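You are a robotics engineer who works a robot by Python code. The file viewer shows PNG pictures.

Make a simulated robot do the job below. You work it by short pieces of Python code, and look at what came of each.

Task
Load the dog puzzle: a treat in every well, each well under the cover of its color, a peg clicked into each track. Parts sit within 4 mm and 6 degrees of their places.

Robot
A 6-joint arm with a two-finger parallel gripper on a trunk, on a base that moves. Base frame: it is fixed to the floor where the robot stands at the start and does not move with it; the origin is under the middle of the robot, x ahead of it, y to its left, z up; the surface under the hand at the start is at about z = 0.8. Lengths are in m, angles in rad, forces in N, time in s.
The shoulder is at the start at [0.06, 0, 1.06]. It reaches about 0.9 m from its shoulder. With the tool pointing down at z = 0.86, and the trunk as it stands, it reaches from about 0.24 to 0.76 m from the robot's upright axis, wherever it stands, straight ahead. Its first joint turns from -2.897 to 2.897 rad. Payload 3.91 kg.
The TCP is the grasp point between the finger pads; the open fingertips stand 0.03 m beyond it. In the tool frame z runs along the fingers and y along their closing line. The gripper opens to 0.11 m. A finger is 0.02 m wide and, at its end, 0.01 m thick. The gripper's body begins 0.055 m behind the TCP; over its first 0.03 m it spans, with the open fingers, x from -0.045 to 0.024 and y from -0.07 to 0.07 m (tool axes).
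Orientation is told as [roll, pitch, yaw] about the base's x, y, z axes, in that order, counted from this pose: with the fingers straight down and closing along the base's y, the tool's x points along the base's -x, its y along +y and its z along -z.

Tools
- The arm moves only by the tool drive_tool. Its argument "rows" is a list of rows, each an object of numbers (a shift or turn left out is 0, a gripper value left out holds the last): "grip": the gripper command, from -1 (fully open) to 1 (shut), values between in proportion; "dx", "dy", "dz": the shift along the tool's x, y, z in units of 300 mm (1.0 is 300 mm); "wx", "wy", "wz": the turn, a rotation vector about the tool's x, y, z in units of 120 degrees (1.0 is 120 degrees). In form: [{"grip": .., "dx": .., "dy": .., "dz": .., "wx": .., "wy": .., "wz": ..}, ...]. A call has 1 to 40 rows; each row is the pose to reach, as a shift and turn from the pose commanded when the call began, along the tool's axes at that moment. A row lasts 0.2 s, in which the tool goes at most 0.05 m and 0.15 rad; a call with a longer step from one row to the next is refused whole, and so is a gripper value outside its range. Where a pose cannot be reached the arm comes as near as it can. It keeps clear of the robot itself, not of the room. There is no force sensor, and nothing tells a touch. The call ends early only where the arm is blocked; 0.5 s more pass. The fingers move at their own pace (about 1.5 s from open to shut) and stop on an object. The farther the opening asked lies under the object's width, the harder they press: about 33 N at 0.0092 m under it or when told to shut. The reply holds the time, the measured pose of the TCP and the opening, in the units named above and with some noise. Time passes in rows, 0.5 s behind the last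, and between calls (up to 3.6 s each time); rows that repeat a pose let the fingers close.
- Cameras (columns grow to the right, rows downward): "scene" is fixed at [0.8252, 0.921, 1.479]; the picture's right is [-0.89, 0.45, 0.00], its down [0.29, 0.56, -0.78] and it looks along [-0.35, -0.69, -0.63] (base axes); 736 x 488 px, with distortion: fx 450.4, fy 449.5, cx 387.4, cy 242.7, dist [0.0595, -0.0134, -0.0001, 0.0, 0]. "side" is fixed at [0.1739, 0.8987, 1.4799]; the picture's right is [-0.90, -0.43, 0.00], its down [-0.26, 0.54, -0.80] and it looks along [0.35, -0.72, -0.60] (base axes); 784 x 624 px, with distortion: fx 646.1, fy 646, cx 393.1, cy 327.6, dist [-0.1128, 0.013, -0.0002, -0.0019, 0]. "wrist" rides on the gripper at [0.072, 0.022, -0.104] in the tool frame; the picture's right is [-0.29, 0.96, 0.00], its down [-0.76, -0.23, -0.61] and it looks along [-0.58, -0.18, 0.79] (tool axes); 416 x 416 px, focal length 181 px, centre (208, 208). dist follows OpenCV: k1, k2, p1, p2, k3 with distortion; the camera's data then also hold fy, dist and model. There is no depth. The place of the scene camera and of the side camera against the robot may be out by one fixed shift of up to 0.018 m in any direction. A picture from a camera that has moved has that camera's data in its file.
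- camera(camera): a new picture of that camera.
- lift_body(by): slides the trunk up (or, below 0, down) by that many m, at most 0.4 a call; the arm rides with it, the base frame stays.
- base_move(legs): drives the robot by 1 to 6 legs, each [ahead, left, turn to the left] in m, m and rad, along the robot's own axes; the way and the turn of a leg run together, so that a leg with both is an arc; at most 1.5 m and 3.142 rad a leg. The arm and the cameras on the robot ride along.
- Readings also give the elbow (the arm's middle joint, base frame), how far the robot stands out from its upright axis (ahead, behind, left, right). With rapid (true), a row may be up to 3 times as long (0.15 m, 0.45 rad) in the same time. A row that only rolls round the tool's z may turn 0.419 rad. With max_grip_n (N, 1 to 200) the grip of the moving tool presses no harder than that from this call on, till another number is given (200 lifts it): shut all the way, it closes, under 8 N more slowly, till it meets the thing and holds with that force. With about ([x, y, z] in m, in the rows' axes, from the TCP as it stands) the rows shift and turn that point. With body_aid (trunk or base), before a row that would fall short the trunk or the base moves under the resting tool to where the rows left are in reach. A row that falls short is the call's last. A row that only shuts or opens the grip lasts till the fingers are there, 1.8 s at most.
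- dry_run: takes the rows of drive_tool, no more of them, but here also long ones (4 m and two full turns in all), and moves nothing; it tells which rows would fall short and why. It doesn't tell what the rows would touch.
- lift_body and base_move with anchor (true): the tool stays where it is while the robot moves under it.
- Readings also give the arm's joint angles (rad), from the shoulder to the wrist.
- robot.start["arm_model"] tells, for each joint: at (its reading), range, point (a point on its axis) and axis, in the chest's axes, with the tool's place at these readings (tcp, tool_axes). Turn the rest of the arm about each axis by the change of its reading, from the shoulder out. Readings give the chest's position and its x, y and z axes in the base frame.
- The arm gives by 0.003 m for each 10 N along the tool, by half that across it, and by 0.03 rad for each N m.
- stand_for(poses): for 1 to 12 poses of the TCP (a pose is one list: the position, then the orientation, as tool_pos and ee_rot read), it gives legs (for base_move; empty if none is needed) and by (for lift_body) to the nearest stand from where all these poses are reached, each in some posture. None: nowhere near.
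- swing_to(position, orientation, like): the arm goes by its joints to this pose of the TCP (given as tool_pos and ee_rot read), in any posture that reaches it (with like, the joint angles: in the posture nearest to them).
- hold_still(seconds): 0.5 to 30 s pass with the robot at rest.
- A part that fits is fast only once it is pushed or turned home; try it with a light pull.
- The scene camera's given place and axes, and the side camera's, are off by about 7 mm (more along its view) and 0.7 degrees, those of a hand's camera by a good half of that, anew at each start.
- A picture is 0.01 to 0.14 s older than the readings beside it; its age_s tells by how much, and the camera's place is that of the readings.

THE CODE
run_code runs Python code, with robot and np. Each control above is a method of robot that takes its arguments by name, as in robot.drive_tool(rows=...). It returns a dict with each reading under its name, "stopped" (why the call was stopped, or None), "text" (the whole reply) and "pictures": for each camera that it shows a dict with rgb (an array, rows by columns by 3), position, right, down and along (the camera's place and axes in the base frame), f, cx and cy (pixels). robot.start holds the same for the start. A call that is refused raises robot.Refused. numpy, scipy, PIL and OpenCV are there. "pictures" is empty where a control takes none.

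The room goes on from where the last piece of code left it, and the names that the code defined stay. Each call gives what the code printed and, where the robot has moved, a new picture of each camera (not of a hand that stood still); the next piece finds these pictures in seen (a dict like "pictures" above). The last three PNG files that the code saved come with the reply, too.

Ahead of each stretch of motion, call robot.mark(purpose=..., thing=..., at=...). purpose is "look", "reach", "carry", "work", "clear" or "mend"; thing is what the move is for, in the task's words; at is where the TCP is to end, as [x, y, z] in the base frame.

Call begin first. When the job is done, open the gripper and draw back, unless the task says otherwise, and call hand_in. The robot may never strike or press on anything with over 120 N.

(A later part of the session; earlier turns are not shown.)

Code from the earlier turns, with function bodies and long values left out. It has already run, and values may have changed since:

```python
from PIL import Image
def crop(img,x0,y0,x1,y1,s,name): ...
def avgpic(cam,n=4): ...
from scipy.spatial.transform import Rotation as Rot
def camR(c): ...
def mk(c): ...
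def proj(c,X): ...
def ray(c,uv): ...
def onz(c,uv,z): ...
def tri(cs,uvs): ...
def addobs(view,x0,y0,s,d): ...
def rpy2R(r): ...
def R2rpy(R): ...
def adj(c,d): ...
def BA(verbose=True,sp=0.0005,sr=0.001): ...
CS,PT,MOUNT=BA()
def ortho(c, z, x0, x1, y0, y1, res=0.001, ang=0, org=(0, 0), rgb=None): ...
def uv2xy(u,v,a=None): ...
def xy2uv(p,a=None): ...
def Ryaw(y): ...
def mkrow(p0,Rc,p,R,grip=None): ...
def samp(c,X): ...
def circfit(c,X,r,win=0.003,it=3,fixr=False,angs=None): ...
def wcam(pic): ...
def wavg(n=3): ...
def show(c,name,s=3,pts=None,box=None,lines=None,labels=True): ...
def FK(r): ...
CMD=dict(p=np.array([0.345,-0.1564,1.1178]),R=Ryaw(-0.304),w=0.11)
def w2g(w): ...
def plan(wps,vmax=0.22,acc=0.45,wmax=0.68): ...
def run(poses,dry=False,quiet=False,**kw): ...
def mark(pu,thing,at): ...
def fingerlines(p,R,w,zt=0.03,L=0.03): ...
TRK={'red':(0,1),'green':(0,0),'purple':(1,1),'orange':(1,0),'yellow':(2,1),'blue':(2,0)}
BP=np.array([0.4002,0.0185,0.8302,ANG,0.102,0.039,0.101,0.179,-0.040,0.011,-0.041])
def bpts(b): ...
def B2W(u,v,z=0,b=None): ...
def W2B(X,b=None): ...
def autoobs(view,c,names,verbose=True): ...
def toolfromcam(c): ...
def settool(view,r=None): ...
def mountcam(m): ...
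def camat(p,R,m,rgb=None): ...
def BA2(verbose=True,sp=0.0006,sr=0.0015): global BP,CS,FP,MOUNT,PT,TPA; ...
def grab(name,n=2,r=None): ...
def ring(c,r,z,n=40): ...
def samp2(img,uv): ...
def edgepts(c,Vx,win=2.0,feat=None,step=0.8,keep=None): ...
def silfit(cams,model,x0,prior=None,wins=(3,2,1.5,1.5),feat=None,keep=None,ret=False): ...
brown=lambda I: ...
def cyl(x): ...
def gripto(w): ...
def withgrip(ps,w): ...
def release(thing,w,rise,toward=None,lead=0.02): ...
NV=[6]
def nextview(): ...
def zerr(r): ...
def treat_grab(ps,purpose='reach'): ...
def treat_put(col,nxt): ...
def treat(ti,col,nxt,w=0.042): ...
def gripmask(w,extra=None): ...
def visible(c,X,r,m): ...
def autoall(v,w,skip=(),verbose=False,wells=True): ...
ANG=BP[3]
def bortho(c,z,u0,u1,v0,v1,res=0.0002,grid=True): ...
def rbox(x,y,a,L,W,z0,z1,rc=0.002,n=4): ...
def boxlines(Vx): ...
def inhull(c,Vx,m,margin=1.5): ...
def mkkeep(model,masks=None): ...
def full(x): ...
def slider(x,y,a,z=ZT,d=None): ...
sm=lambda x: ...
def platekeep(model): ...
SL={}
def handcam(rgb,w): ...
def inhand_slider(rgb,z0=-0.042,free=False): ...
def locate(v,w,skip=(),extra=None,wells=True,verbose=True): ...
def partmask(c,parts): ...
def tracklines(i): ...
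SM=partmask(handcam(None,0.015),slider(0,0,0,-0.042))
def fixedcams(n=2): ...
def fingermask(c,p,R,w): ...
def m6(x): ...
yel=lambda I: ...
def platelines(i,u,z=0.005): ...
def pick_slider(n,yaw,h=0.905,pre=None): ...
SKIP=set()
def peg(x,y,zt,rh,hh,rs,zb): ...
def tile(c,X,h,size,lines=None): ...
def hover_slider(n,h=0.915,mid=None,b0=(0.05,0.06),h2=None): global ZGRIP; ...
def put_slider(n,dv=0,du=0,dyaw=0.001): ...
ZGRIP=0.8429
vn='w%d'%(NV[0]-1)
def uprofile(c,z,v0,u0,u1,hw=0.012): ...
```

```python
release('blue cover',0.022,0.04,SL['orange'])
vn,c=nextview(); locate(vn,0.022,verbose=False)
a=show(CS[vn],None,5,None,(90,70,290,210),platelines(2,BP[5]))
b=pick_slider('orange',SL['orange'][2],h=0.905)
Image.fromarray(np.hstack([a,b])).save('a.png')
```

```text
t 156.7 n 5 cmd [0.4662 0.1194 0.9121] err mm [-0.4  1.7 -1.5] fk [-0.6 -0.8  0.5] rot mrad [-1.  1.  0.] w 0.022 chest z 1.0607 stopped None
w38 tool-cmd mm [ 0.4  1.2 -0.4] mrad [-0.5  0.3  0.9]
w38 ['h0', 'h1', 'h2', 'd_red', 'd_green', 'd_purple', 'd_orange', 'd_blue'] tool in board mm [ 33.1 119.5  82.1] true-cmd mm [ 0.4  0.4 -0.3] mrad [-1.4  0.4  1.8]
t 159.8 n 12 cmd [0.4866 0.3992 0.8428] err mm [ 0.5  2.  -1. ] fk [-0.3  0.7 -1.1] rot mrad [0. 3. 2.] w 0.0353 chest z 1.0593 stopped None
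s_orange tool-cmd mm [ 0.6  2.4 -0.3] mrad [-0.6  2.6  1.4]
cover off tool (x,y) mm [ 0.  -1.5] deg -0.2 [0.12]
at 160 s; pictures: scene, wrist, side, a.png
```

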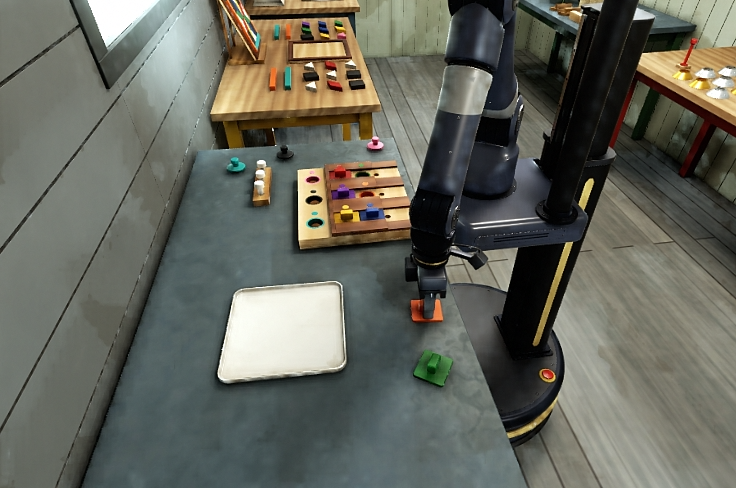

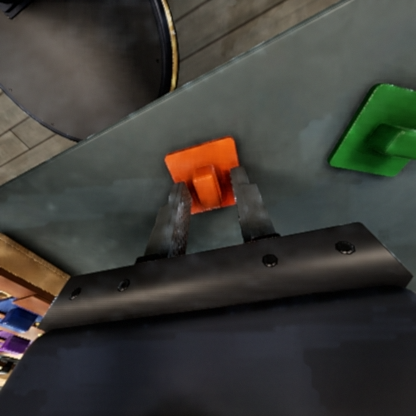

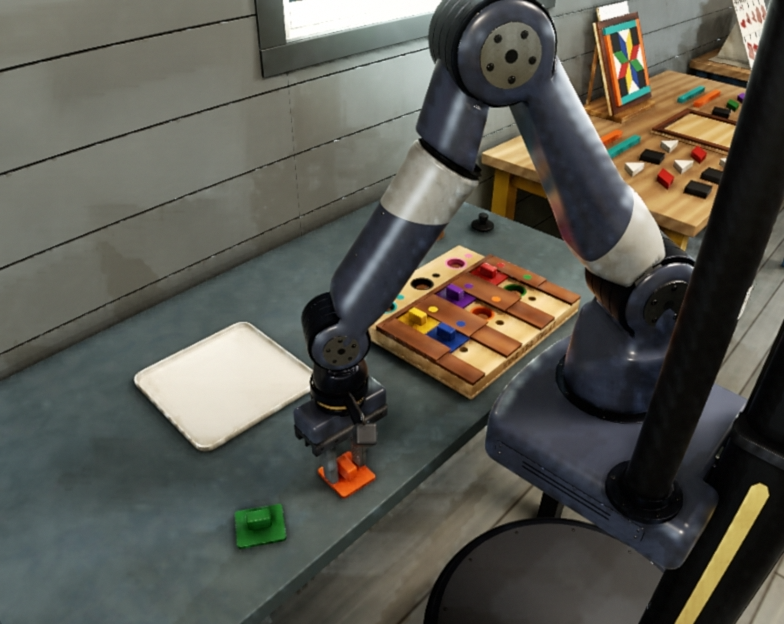

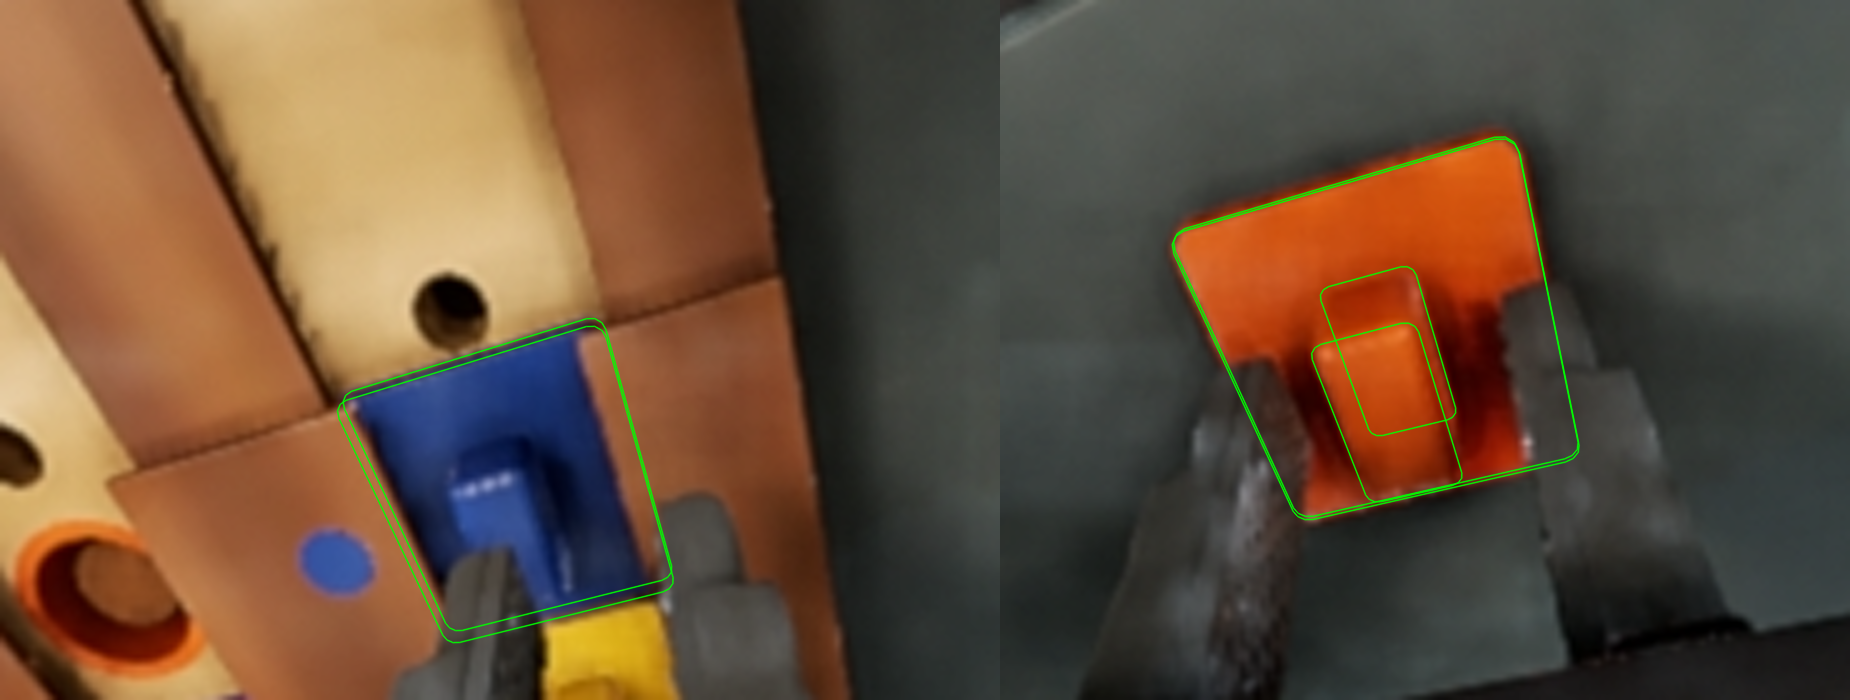

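```python
y,e=silfit([CS['s_orange']],sm,SL['green'],keep=platekeep(sm)); print(y,SL['green'],e)
Image.fromarray(hover_slider('orange',0.908)).save('a.png')
```

```text
[0.5436 0.5222 0.6823] [0.5437 0.5203 0.6825] [0.1]
t 160.6 n 1 cmd [0.4866 0.3992 0.8428] err mm [-0.3  0.8 -0.7] fk [-0.4 -0.1 -0.7] rot mrad [-2.  4.  2.] w 0.0151 chest z 1.0593 stopped None
t 163.8 n 14 cmd [0.3714 0.0244 0.89  ] err mm [ 0.3  0.5 -0.6] fk [-0.8 -0.1  0.2] rot mrad [ 5.  2. -4.] w 0.0151 chest z 1.0598 stopped None
w39 tool-cmd mm [-0.   0.2  0.3] mrad [ 4.7  1.2 -4.5]
w39 h0 r6.8 e0.11 d(-0.5,0.3); h2 r7.2 e0.10 d(-0.1,0.1); d_green r7.4 e0.09 d(-0.5,0.4); d_blue r7.8 e0.12 d(-0.4,-0.0)
w39 ['h0', 'h2', 'd_green', 'd_blue'] tool in board mm [-28.8   0.   60.6] true-cmd mm [0.2 0.2 0.4] mrad [ 4.1  1.2 -3.7]
in hand [ -0.204    0.1739   4.2591 -42.8408] [0.13] zgrip 0.8421162431017555
plate in board mm [-29.1114   0.34    20.6296] yaw mrad 1.5303116803735972
at 164 s; pictures: scene, wrist, side, a.png
```

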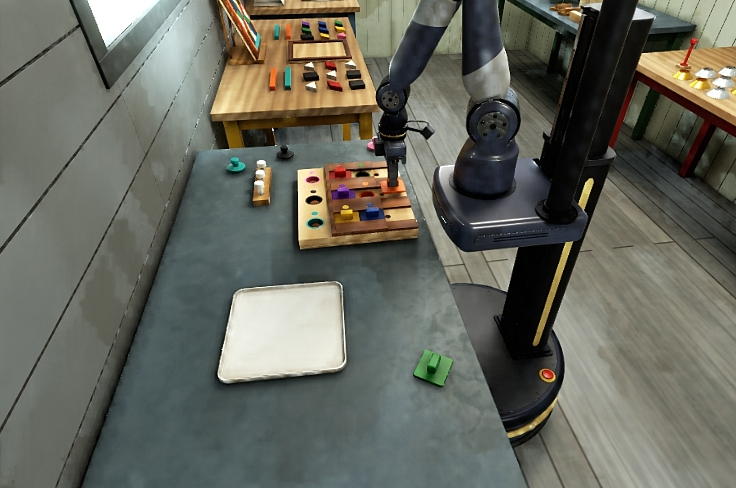

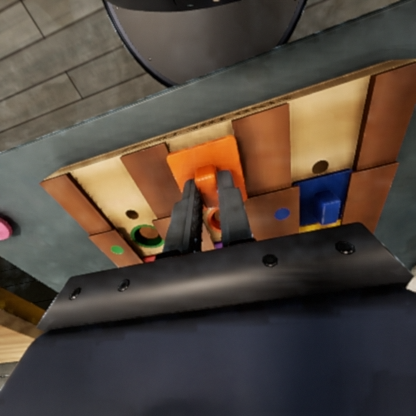

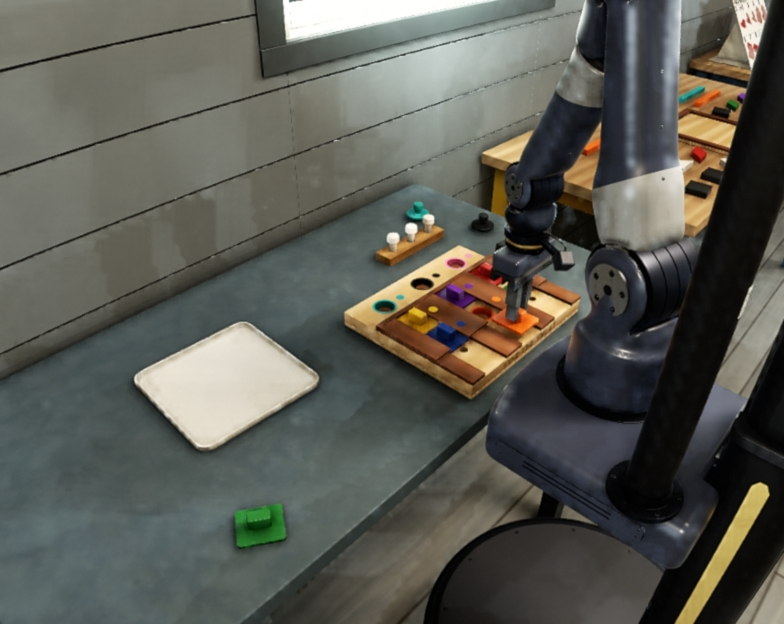

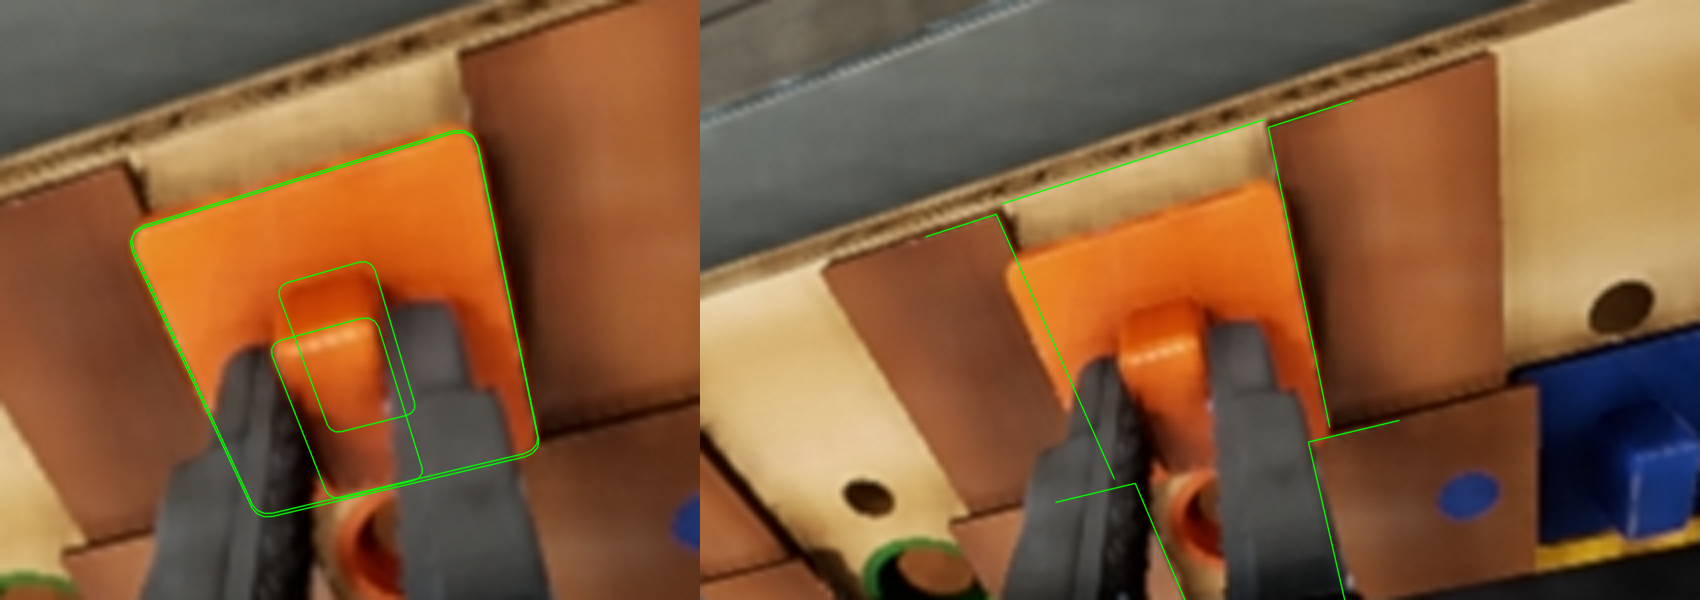

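```python
ZGRIP=0.8426
im=put_slider('orange',-0.0004,0.0,0.001)
Image.fromarray(im[:,850:]).save('b.png')
vn='w%d'%(NV[0]-1)
print('rear edge (floor level)',[uprofile(CS[vn],0,0.0+s*0.015,0.002,0.014,0.004) for s in (1,-1)])
```

```text
t 164.7 n 3 cmd [0.3713 0.0242 0.8718] err mm [0.3 0.3 1.7] fk [-0.7  0.1  0.9] rot mrad [ 4.  2. -4.] w 0.0151 chest z 1.0599 stopped None
w40 tool-cmd mm [ 0.2 -0.1  0.9] mrad [ 1.6  1.1 -3.5]
w40 ['h0', 'h2'] tool in board mm [-28.6  -0.2  43.1] true-cmd mm [0.5 0.  1.1] mrad [ 1.9  0.9 -3.8]
plate bottom over floor mm 0.3
t 166.6 n 7 cmd [0.4351 0.0041 0.8718] err mm [-0.7  1.2  0.1] fk [-1.6  0.1  0.6] rot mrad [-0.  2. -3.] w 0.0151 chest z 1.0598 stopped None
w41 tool-cmd mm [-0.8  0.9  0.3] mrad [ 0.7  1.3 -3.4]
w41 ['h0', 'h2', 'd_green', 'd_blue'] tool in board mm [37.7 -0.2 43.1] true-cmd mm [-0.2  0.2  1. ] mrad [ 0.4  1.3 -2.3]
rear edge (floor level) [np.float64(0.008814374233217742), np.float64(0.008909638286289621)]
at 167 s; pictures: scene, wrist, side, a.png, b.png
```

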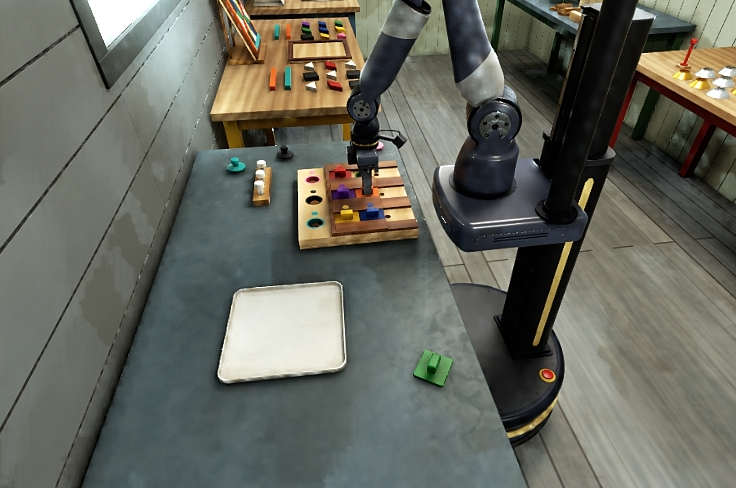

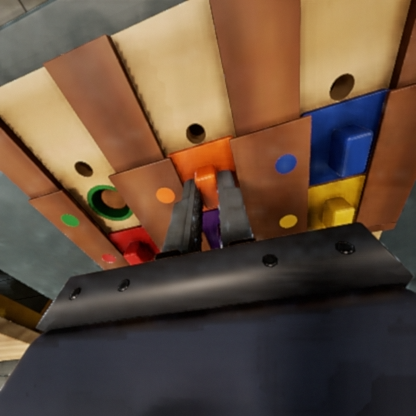

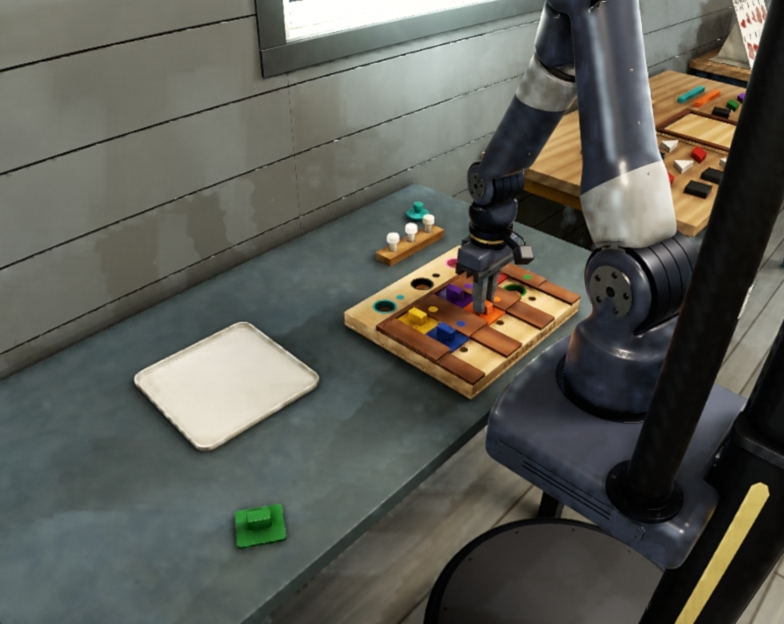

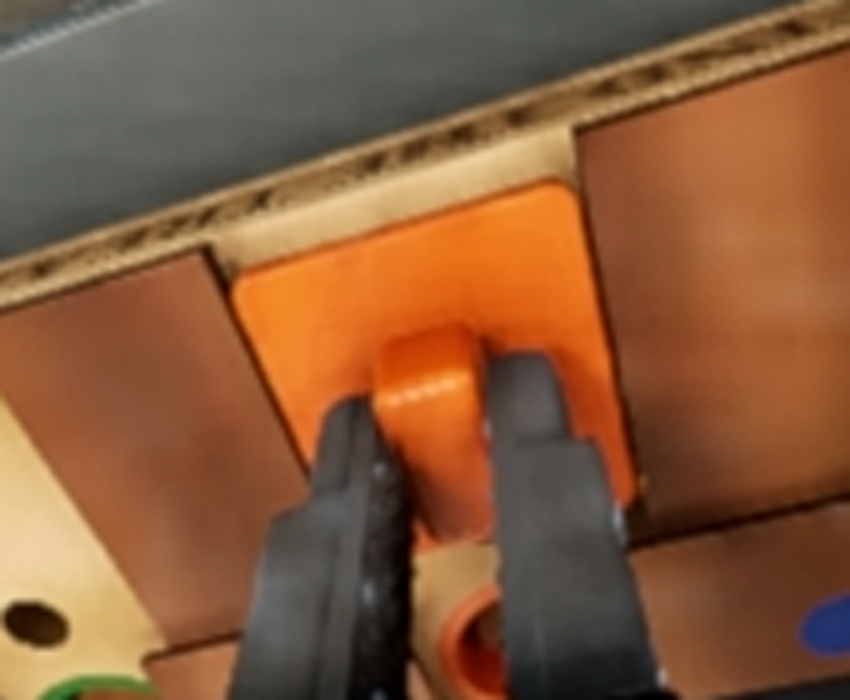

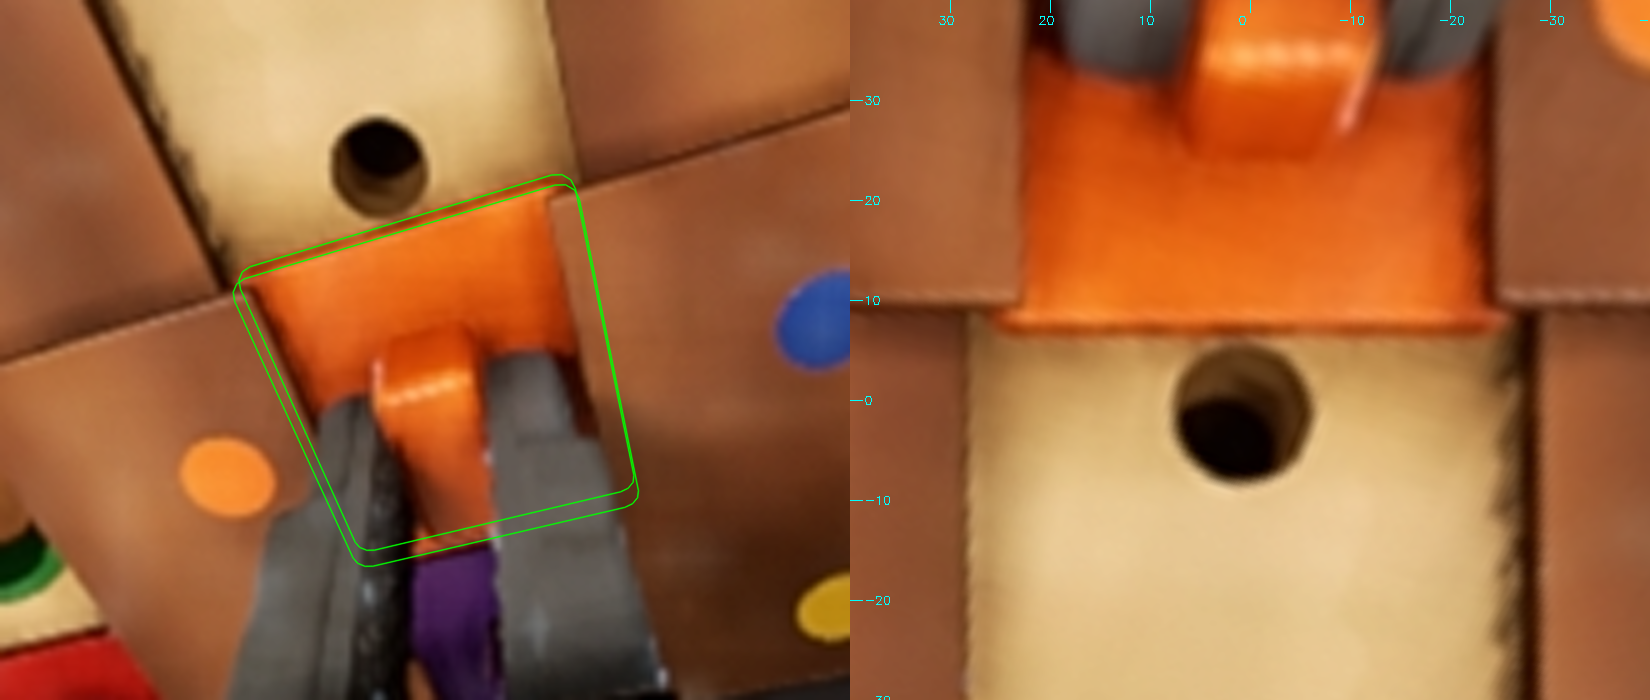

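```python
SL['green']=np.array([0.5436,0.5212,0.6824])
release('orange cover',0.022,0.042,SL['green'])
vn,c=nextview(); locate(vn,0.022,verbose=False)
a=show(CS[vn],None,5,None,(90,70,290,210),platelines(1,BP[5]))
b=pick_slider('green',SL['green'][2],h=0.908)
Image.fromarray(np.hstack([a,b])).save('a.png')
```

```text
t 168.3 n 5 cmd [0.4392 0.0237 0.9138] err mm [-0.5  0.4  0.1] fk [-1.  -0.1  0.6] rot mrad [-2.  3. -3.] w 0.022 chest z 1.0598 stopped None
w42 tool-cmd mm [-0.1  0.5  0.5] mrad [ 0.   3.  -3.5]
w42 ['h0', 'h1', 'h2', 'd_red', 'd_green', 'd_orange', 'd_blue'] tool in board mm [36.  19.7 84.6] true-cmd mm [0.1 0.1 0.6] mrad [-0.5  3.  -3.1]
t 172.3 n 18 cmd [0.5436 0.5212 0.8428] err mm [ 0.1  1.5 -1.3] fk [-0.4  0.3 -0.6] rot mrad [ 1. -3. -2.] w 0.036 chest z 1.0597 stopped None
s_green tool-cmd mm [ 0.2  0.9 -0.4] mrad [ 0.7 -0.1 -3.2]
cover off tool (x,y) mm [ 0.9 -0.2] deg 0.0 [0.13]
at 172 s; pictures: scene, wrist, side, a.png
```

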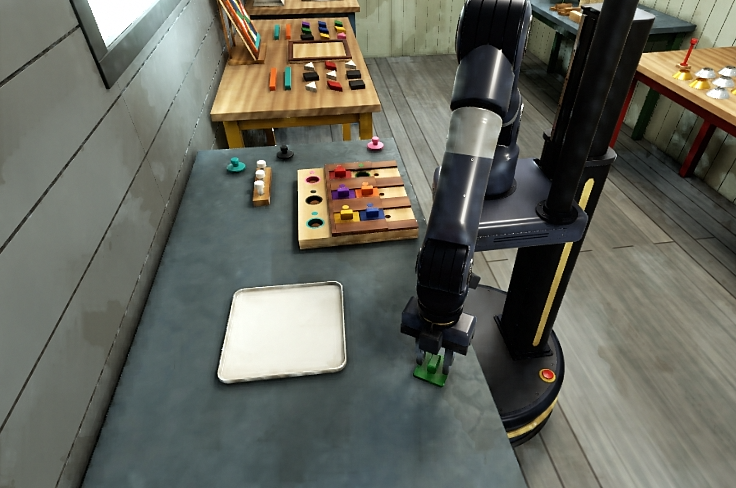

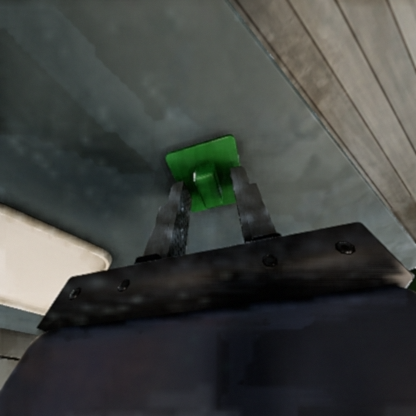

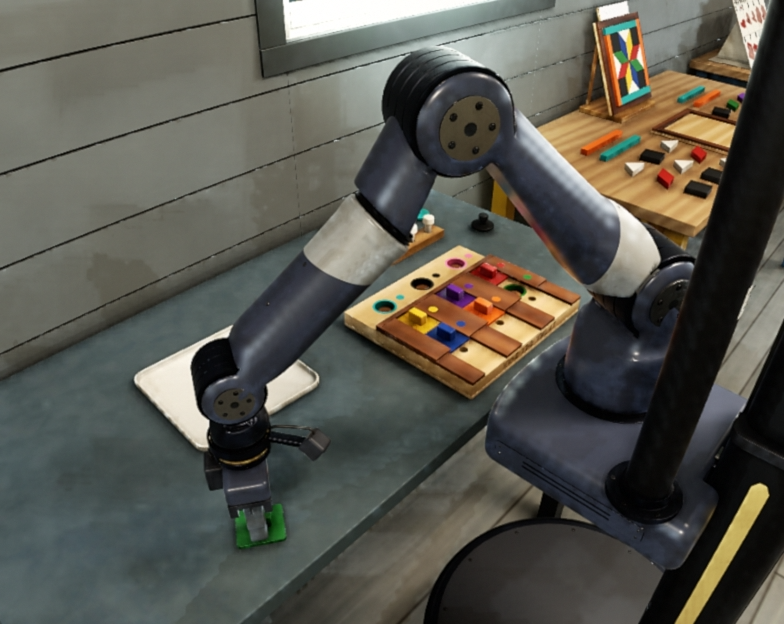

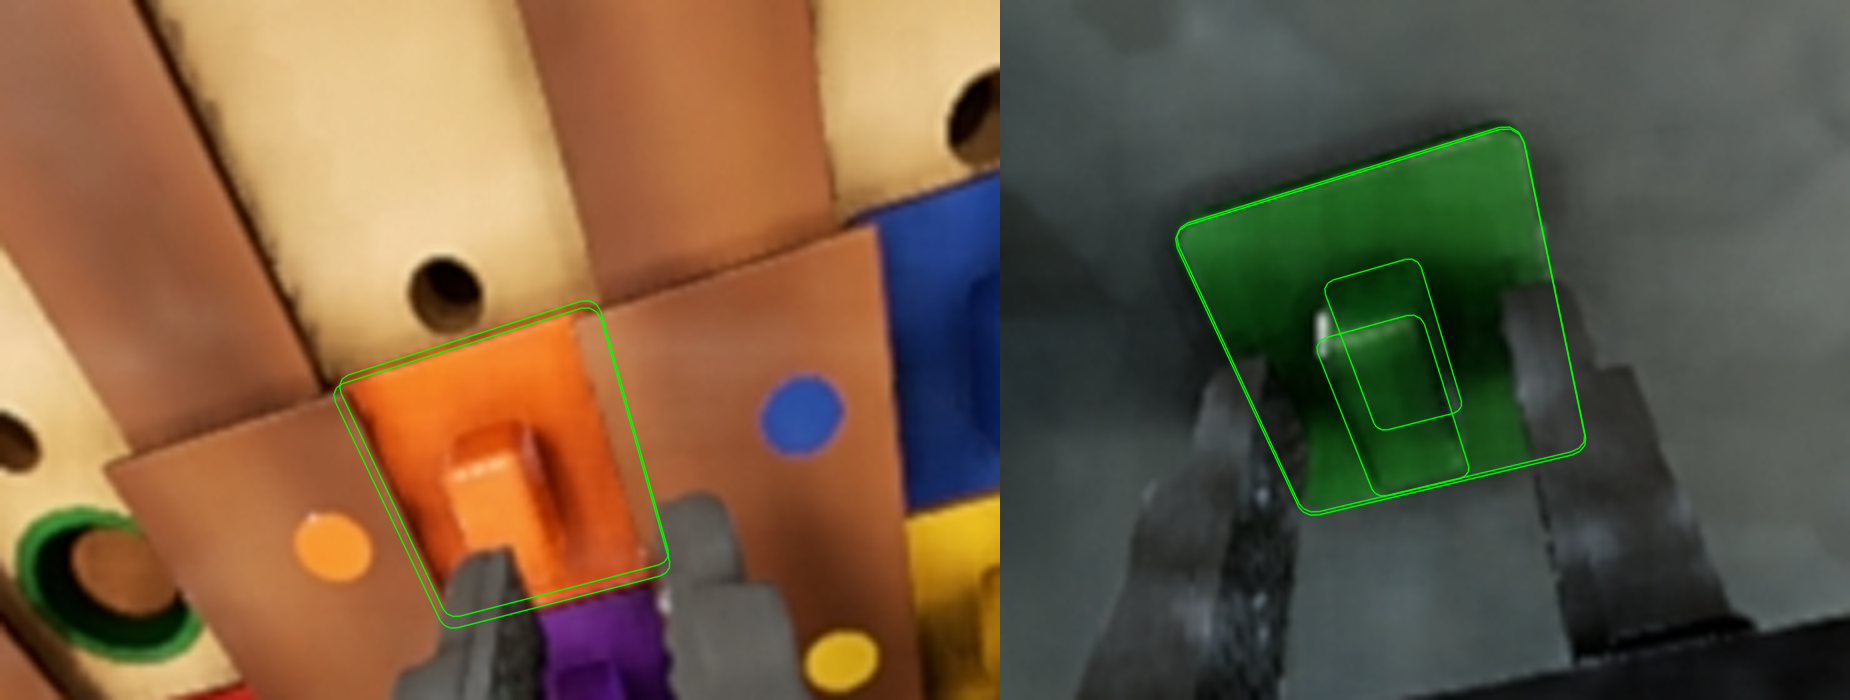

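```python
Image.fromarray(hover_slider('green',0.912)).save('a.png')
```

```text
t 173.4 n 1 cmd [0.5436 0.5212 0.8428] err mm [-0.4  0.2 -0.8] fk [-1.3  0.8 -0.2] rot mrad [-0. -1. -2.] w 0.0149 chest z 1.0597 stopped None
t 178.4 n 20 cmd [ 0.3413 -0.0709  0.89  ] err mm [-0.   0.2 -0.5] fk [-0.2 -0.2  0.3] rot mrad [-2. -3.  2.] w 0.0149 chest z 1.0594 stopped None
w43 tool-cmd mm [-0.2  1.   0.2] mrad [-0.6 -3.3  1.8]
w43 h1 r7.1 e0.07 d(-0.7,0.7); d_orange r8.1 e0.11 d(-0.7,0.9); d_blue r7.7 e0.06 d(-1.1,0.5)
w43 ['h1', 'd_orange', 'd_blue'] tool in board mm [-29.  -99.9  60.9] true-cmd mm [0.1 0.2 0.7] mrad [-0.4 -3.6  1.4]
in hand [ -1.7571   0.0207   1.6369 -43.0173] [0.07] zgrip 0.8421407010993369
plate in board mm [-30.6061 -99.8789  20.8874] yaw mrad 4.0575733976374035
at 178 s; pictures: scene, wrist, side, a.png
```

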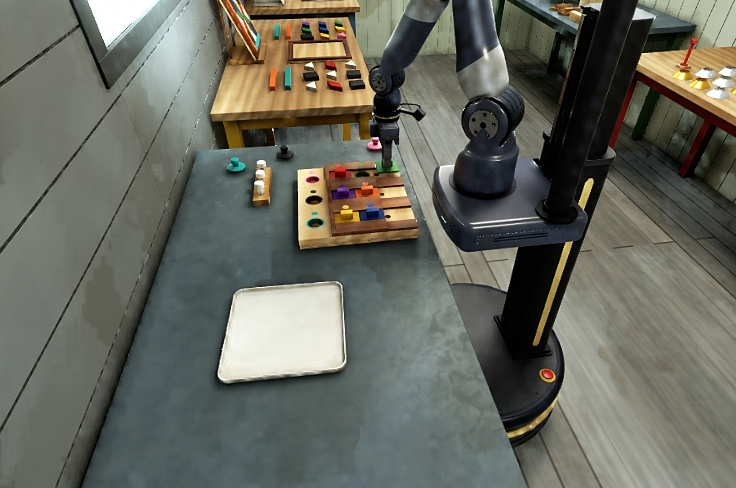

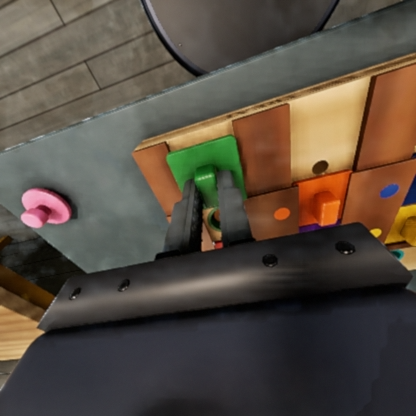

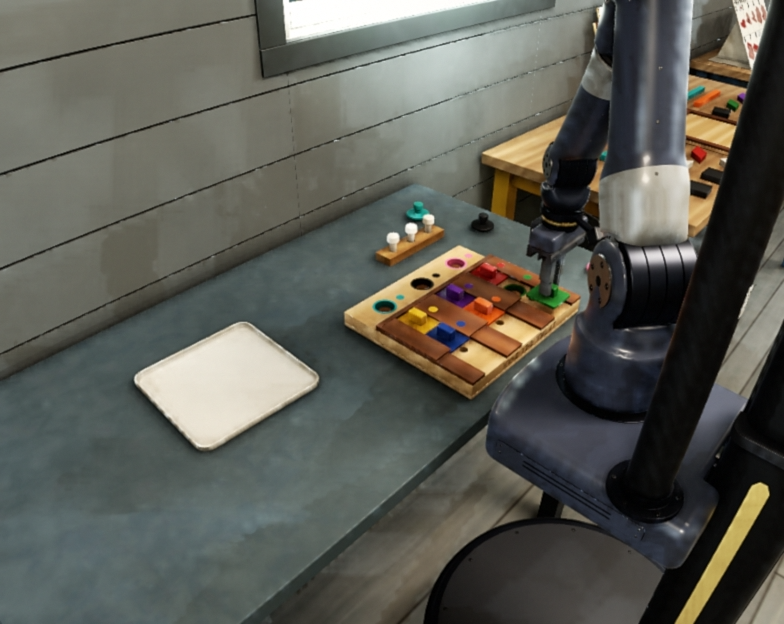

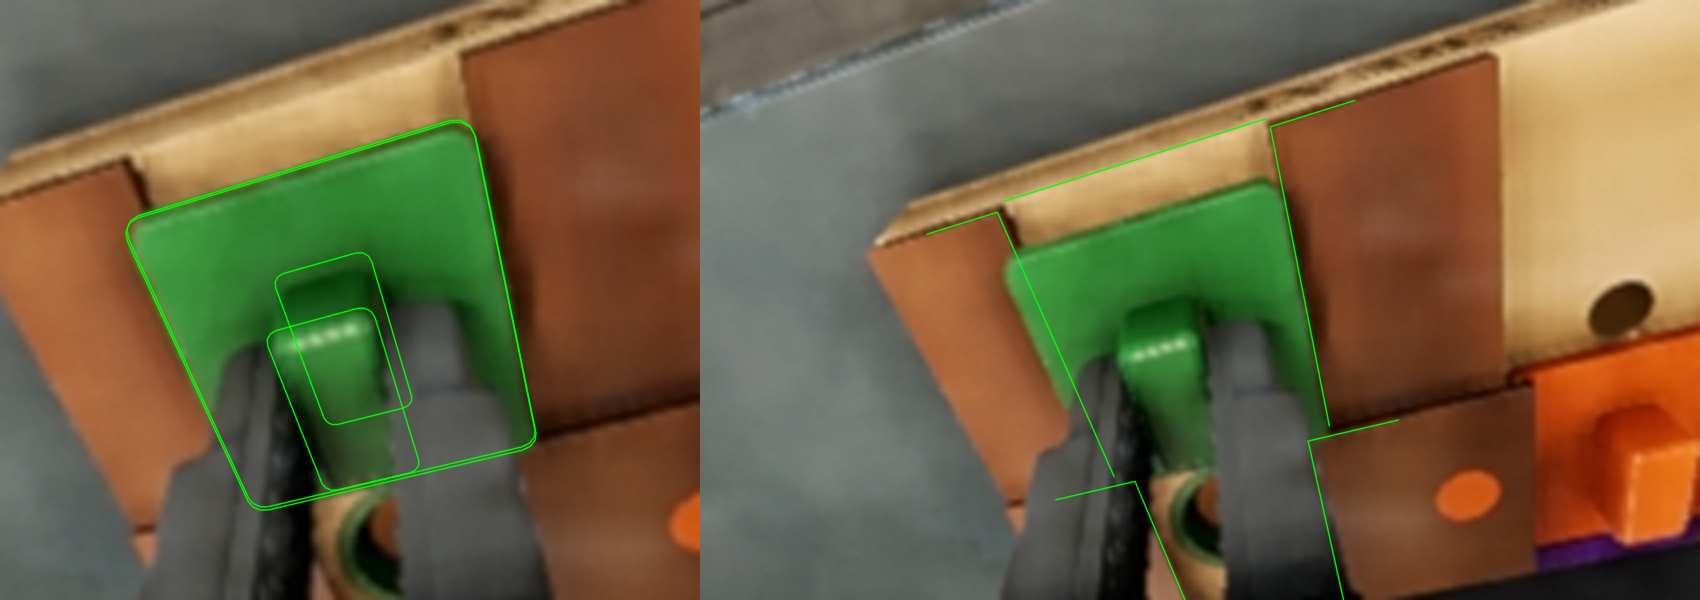

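```python
ZGRIP=0.8427
im=put_slider('green',-0.0002,0.0007,0.0)
Image.fromarray(im[:,850:]).save('b.png')
vn='w%d'%(NV[0]-1)
print('rear edge (floor level)',[uprofile(CS[vn],0,-0.1+s*0.015,0.002,0.014,0.004) for s in (1,-1)])
```

```text
t 179.3 n 3 cmd [ 0.3413 -0.0709  0.8719] err mm [-0.1  0.6  1.2] fk [-0.2  0.1  0.1] rot mrad [-2. -2.  3.] w 0.0149 chest z 1.0595 stopped None
w44 tool-cmd mm [0.5 0.8 1.3] mrad [ 0.9 -3.   3.4]
w44 ['h1'] tool in board mm [-28.9 -99.8  43.1] true-cmd mm [0.2 0.3 0.9] mrad [ 0.7 -2.9  3.3]
plate bottom over floor mm 0.1
t 181.1 n 7 cmd [ 0.4058 -0.0914  0.8719] err mm [0.1 2.4 1.2] fk [-0.8  1.1  0.5] rot mrad [-2. -2.  3.] w 0.0149 chest z 1.0595 stopped None
w45 tool-cmd mm [0.1 1.5 1.3] mrad [-0.2 -2.8  2.2]
w45 ['h1', 'd_purple', 'd_orange'] tool in board mm [ 37.6 -99.   43. ] true-cmd mm [-0.5  1.5  0.9] mrad [-0.1 -2.5  2. ]
rear edge (floor level) [np.float64(0.0074318904969713495), np.float64(0.007471317268443906)]
at 181 s; pictures: scene, wrist, side, a.png, b.png
```

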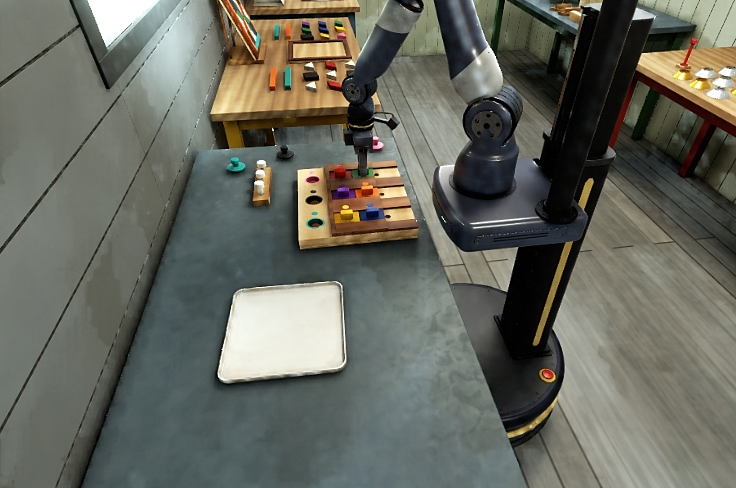

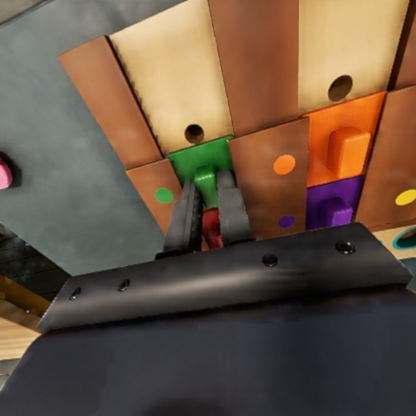

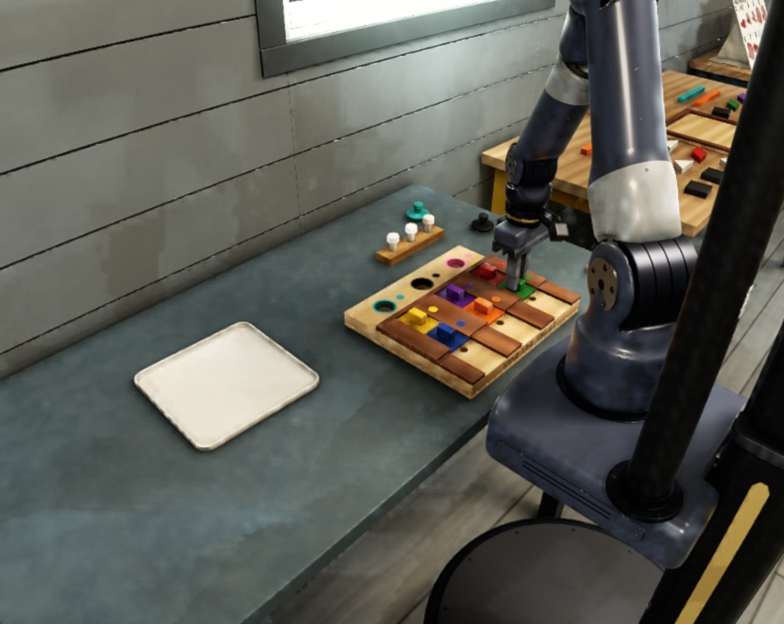

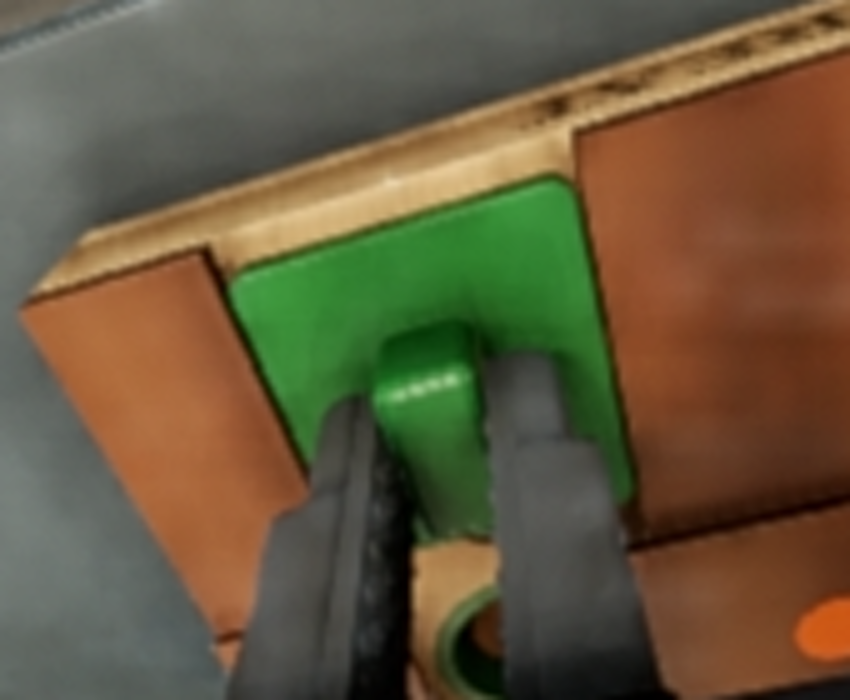

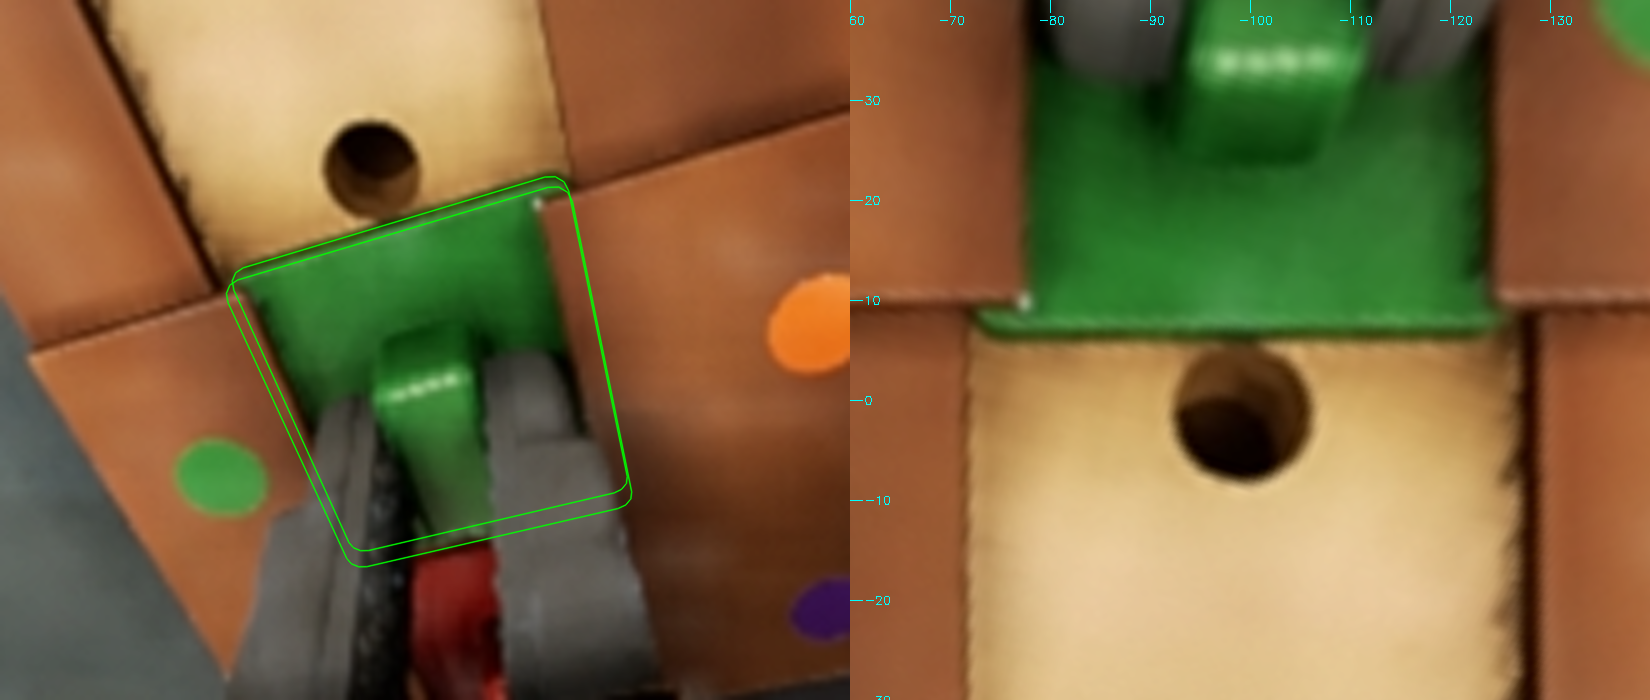

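```python
e=B2W(BP[5]+0.0018,-BP[4]-0.0008); e[2]=CMD['p'][2]
mark('work','green cover',e); r=run(plan([dict(p=e,v=0.02)]))
vn,c=nextview(); p,R=locate(vn,0.015,extra=SM,verbose=False)
print('rear edge (floor level)',[uprofile(CS[vn],0,-0.1+s*0.015,0.002,0.014,0.004) for s in (1,-1)])
def lid(x,y,zd,rd,td,zk,rk,hk): return [np.vstack([ring((x,y),rd,zd),ring((x,y),rd,zd-td)]),np.vstack([ring((x,y),rk,zk-0.001),ring((x,y),rk-0.001,zk),ring((x,y),rk,zk-hk)])]
lm=lambda x:lid(*x)
T=[];LID={}
for n,vs in dict(pink=['s_blue','w32','w43','w31','w1','w0','side','scene'],black=['w2','w1','side','scene'],teal=['s_red','w2','side','scene']).items():
    k=PT['k_'+n]
    x,e=silfit([CS[v] for v in vs],lm,[k[0],k[1],0.811,0.026,0.004,0.834,0.0105,0.008],prior=[1,1,.005,.005,.002,.005,.002,.003],keep=mkkeep(lm),wins=(4,3,2,1.5,1.5))
    print(n,x,e); LID[n]=x
    L=[np.vstack([b[i:i+40],b[i:i+1]]) for b in lm(x) for i in range(0,len(b),40)]
    T.append(np.hstack([tile(CS[v],[x[0],x[1],0.817],{'s_blue':55,'s_red':65,'w32':32,'w43':30,'w31':30,'w2':25}.get(v,18),400,L) for v in vs[:4]]))
Image.fromarray(np.vstack(T)).save('b.png')
```

```text
t 181.4 n 1 cmd [ 0.4067 -0.0921  0.8719] err mm [-0.6  2.1  0.8] fk [-1.8  2.2  0.1] rot mrad [-2. -3.  3.] w 0.0149 chest z 1.0595 stopped None
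w46 tool-cmd mm [-0.8  2.6  0.5] mrad [ 0.1 -3.1  3.1]
w46 ['h1', 'd_purple', 'd_orange'] tool in board mm [ 38.4 -99.2  43. ] true-cmd mm [-0.8  1.9  0.8] mrad [ 0.3 -3.1  2.4]
rear edge (floor level) [np.float64(0.008160306887291873), np.float64(0.00826132630488075)]
pink [ 0.2802 -0.2739  0.8106  0.0259  0.0001  0.8355  0.0106  0.0014] [0.13, 0.57, 0.17, 0.22, 0.16, 0.26, 0.35, 0.2]
black [ 0.5531 -0.3433  0.8106  0.0252  0.0055  0.8345  0.0101  0.0015] [0.17, 0.16, 0.2, 0.39]
teal [ 0.7038 -0.3296  0.8097  0.0262  0.0003  0.8344  0.0106  0.0016] [0.16, 0.28, 0.24, 0.34]
at 181 s; pictures: scene, wrist, side, b.png
```

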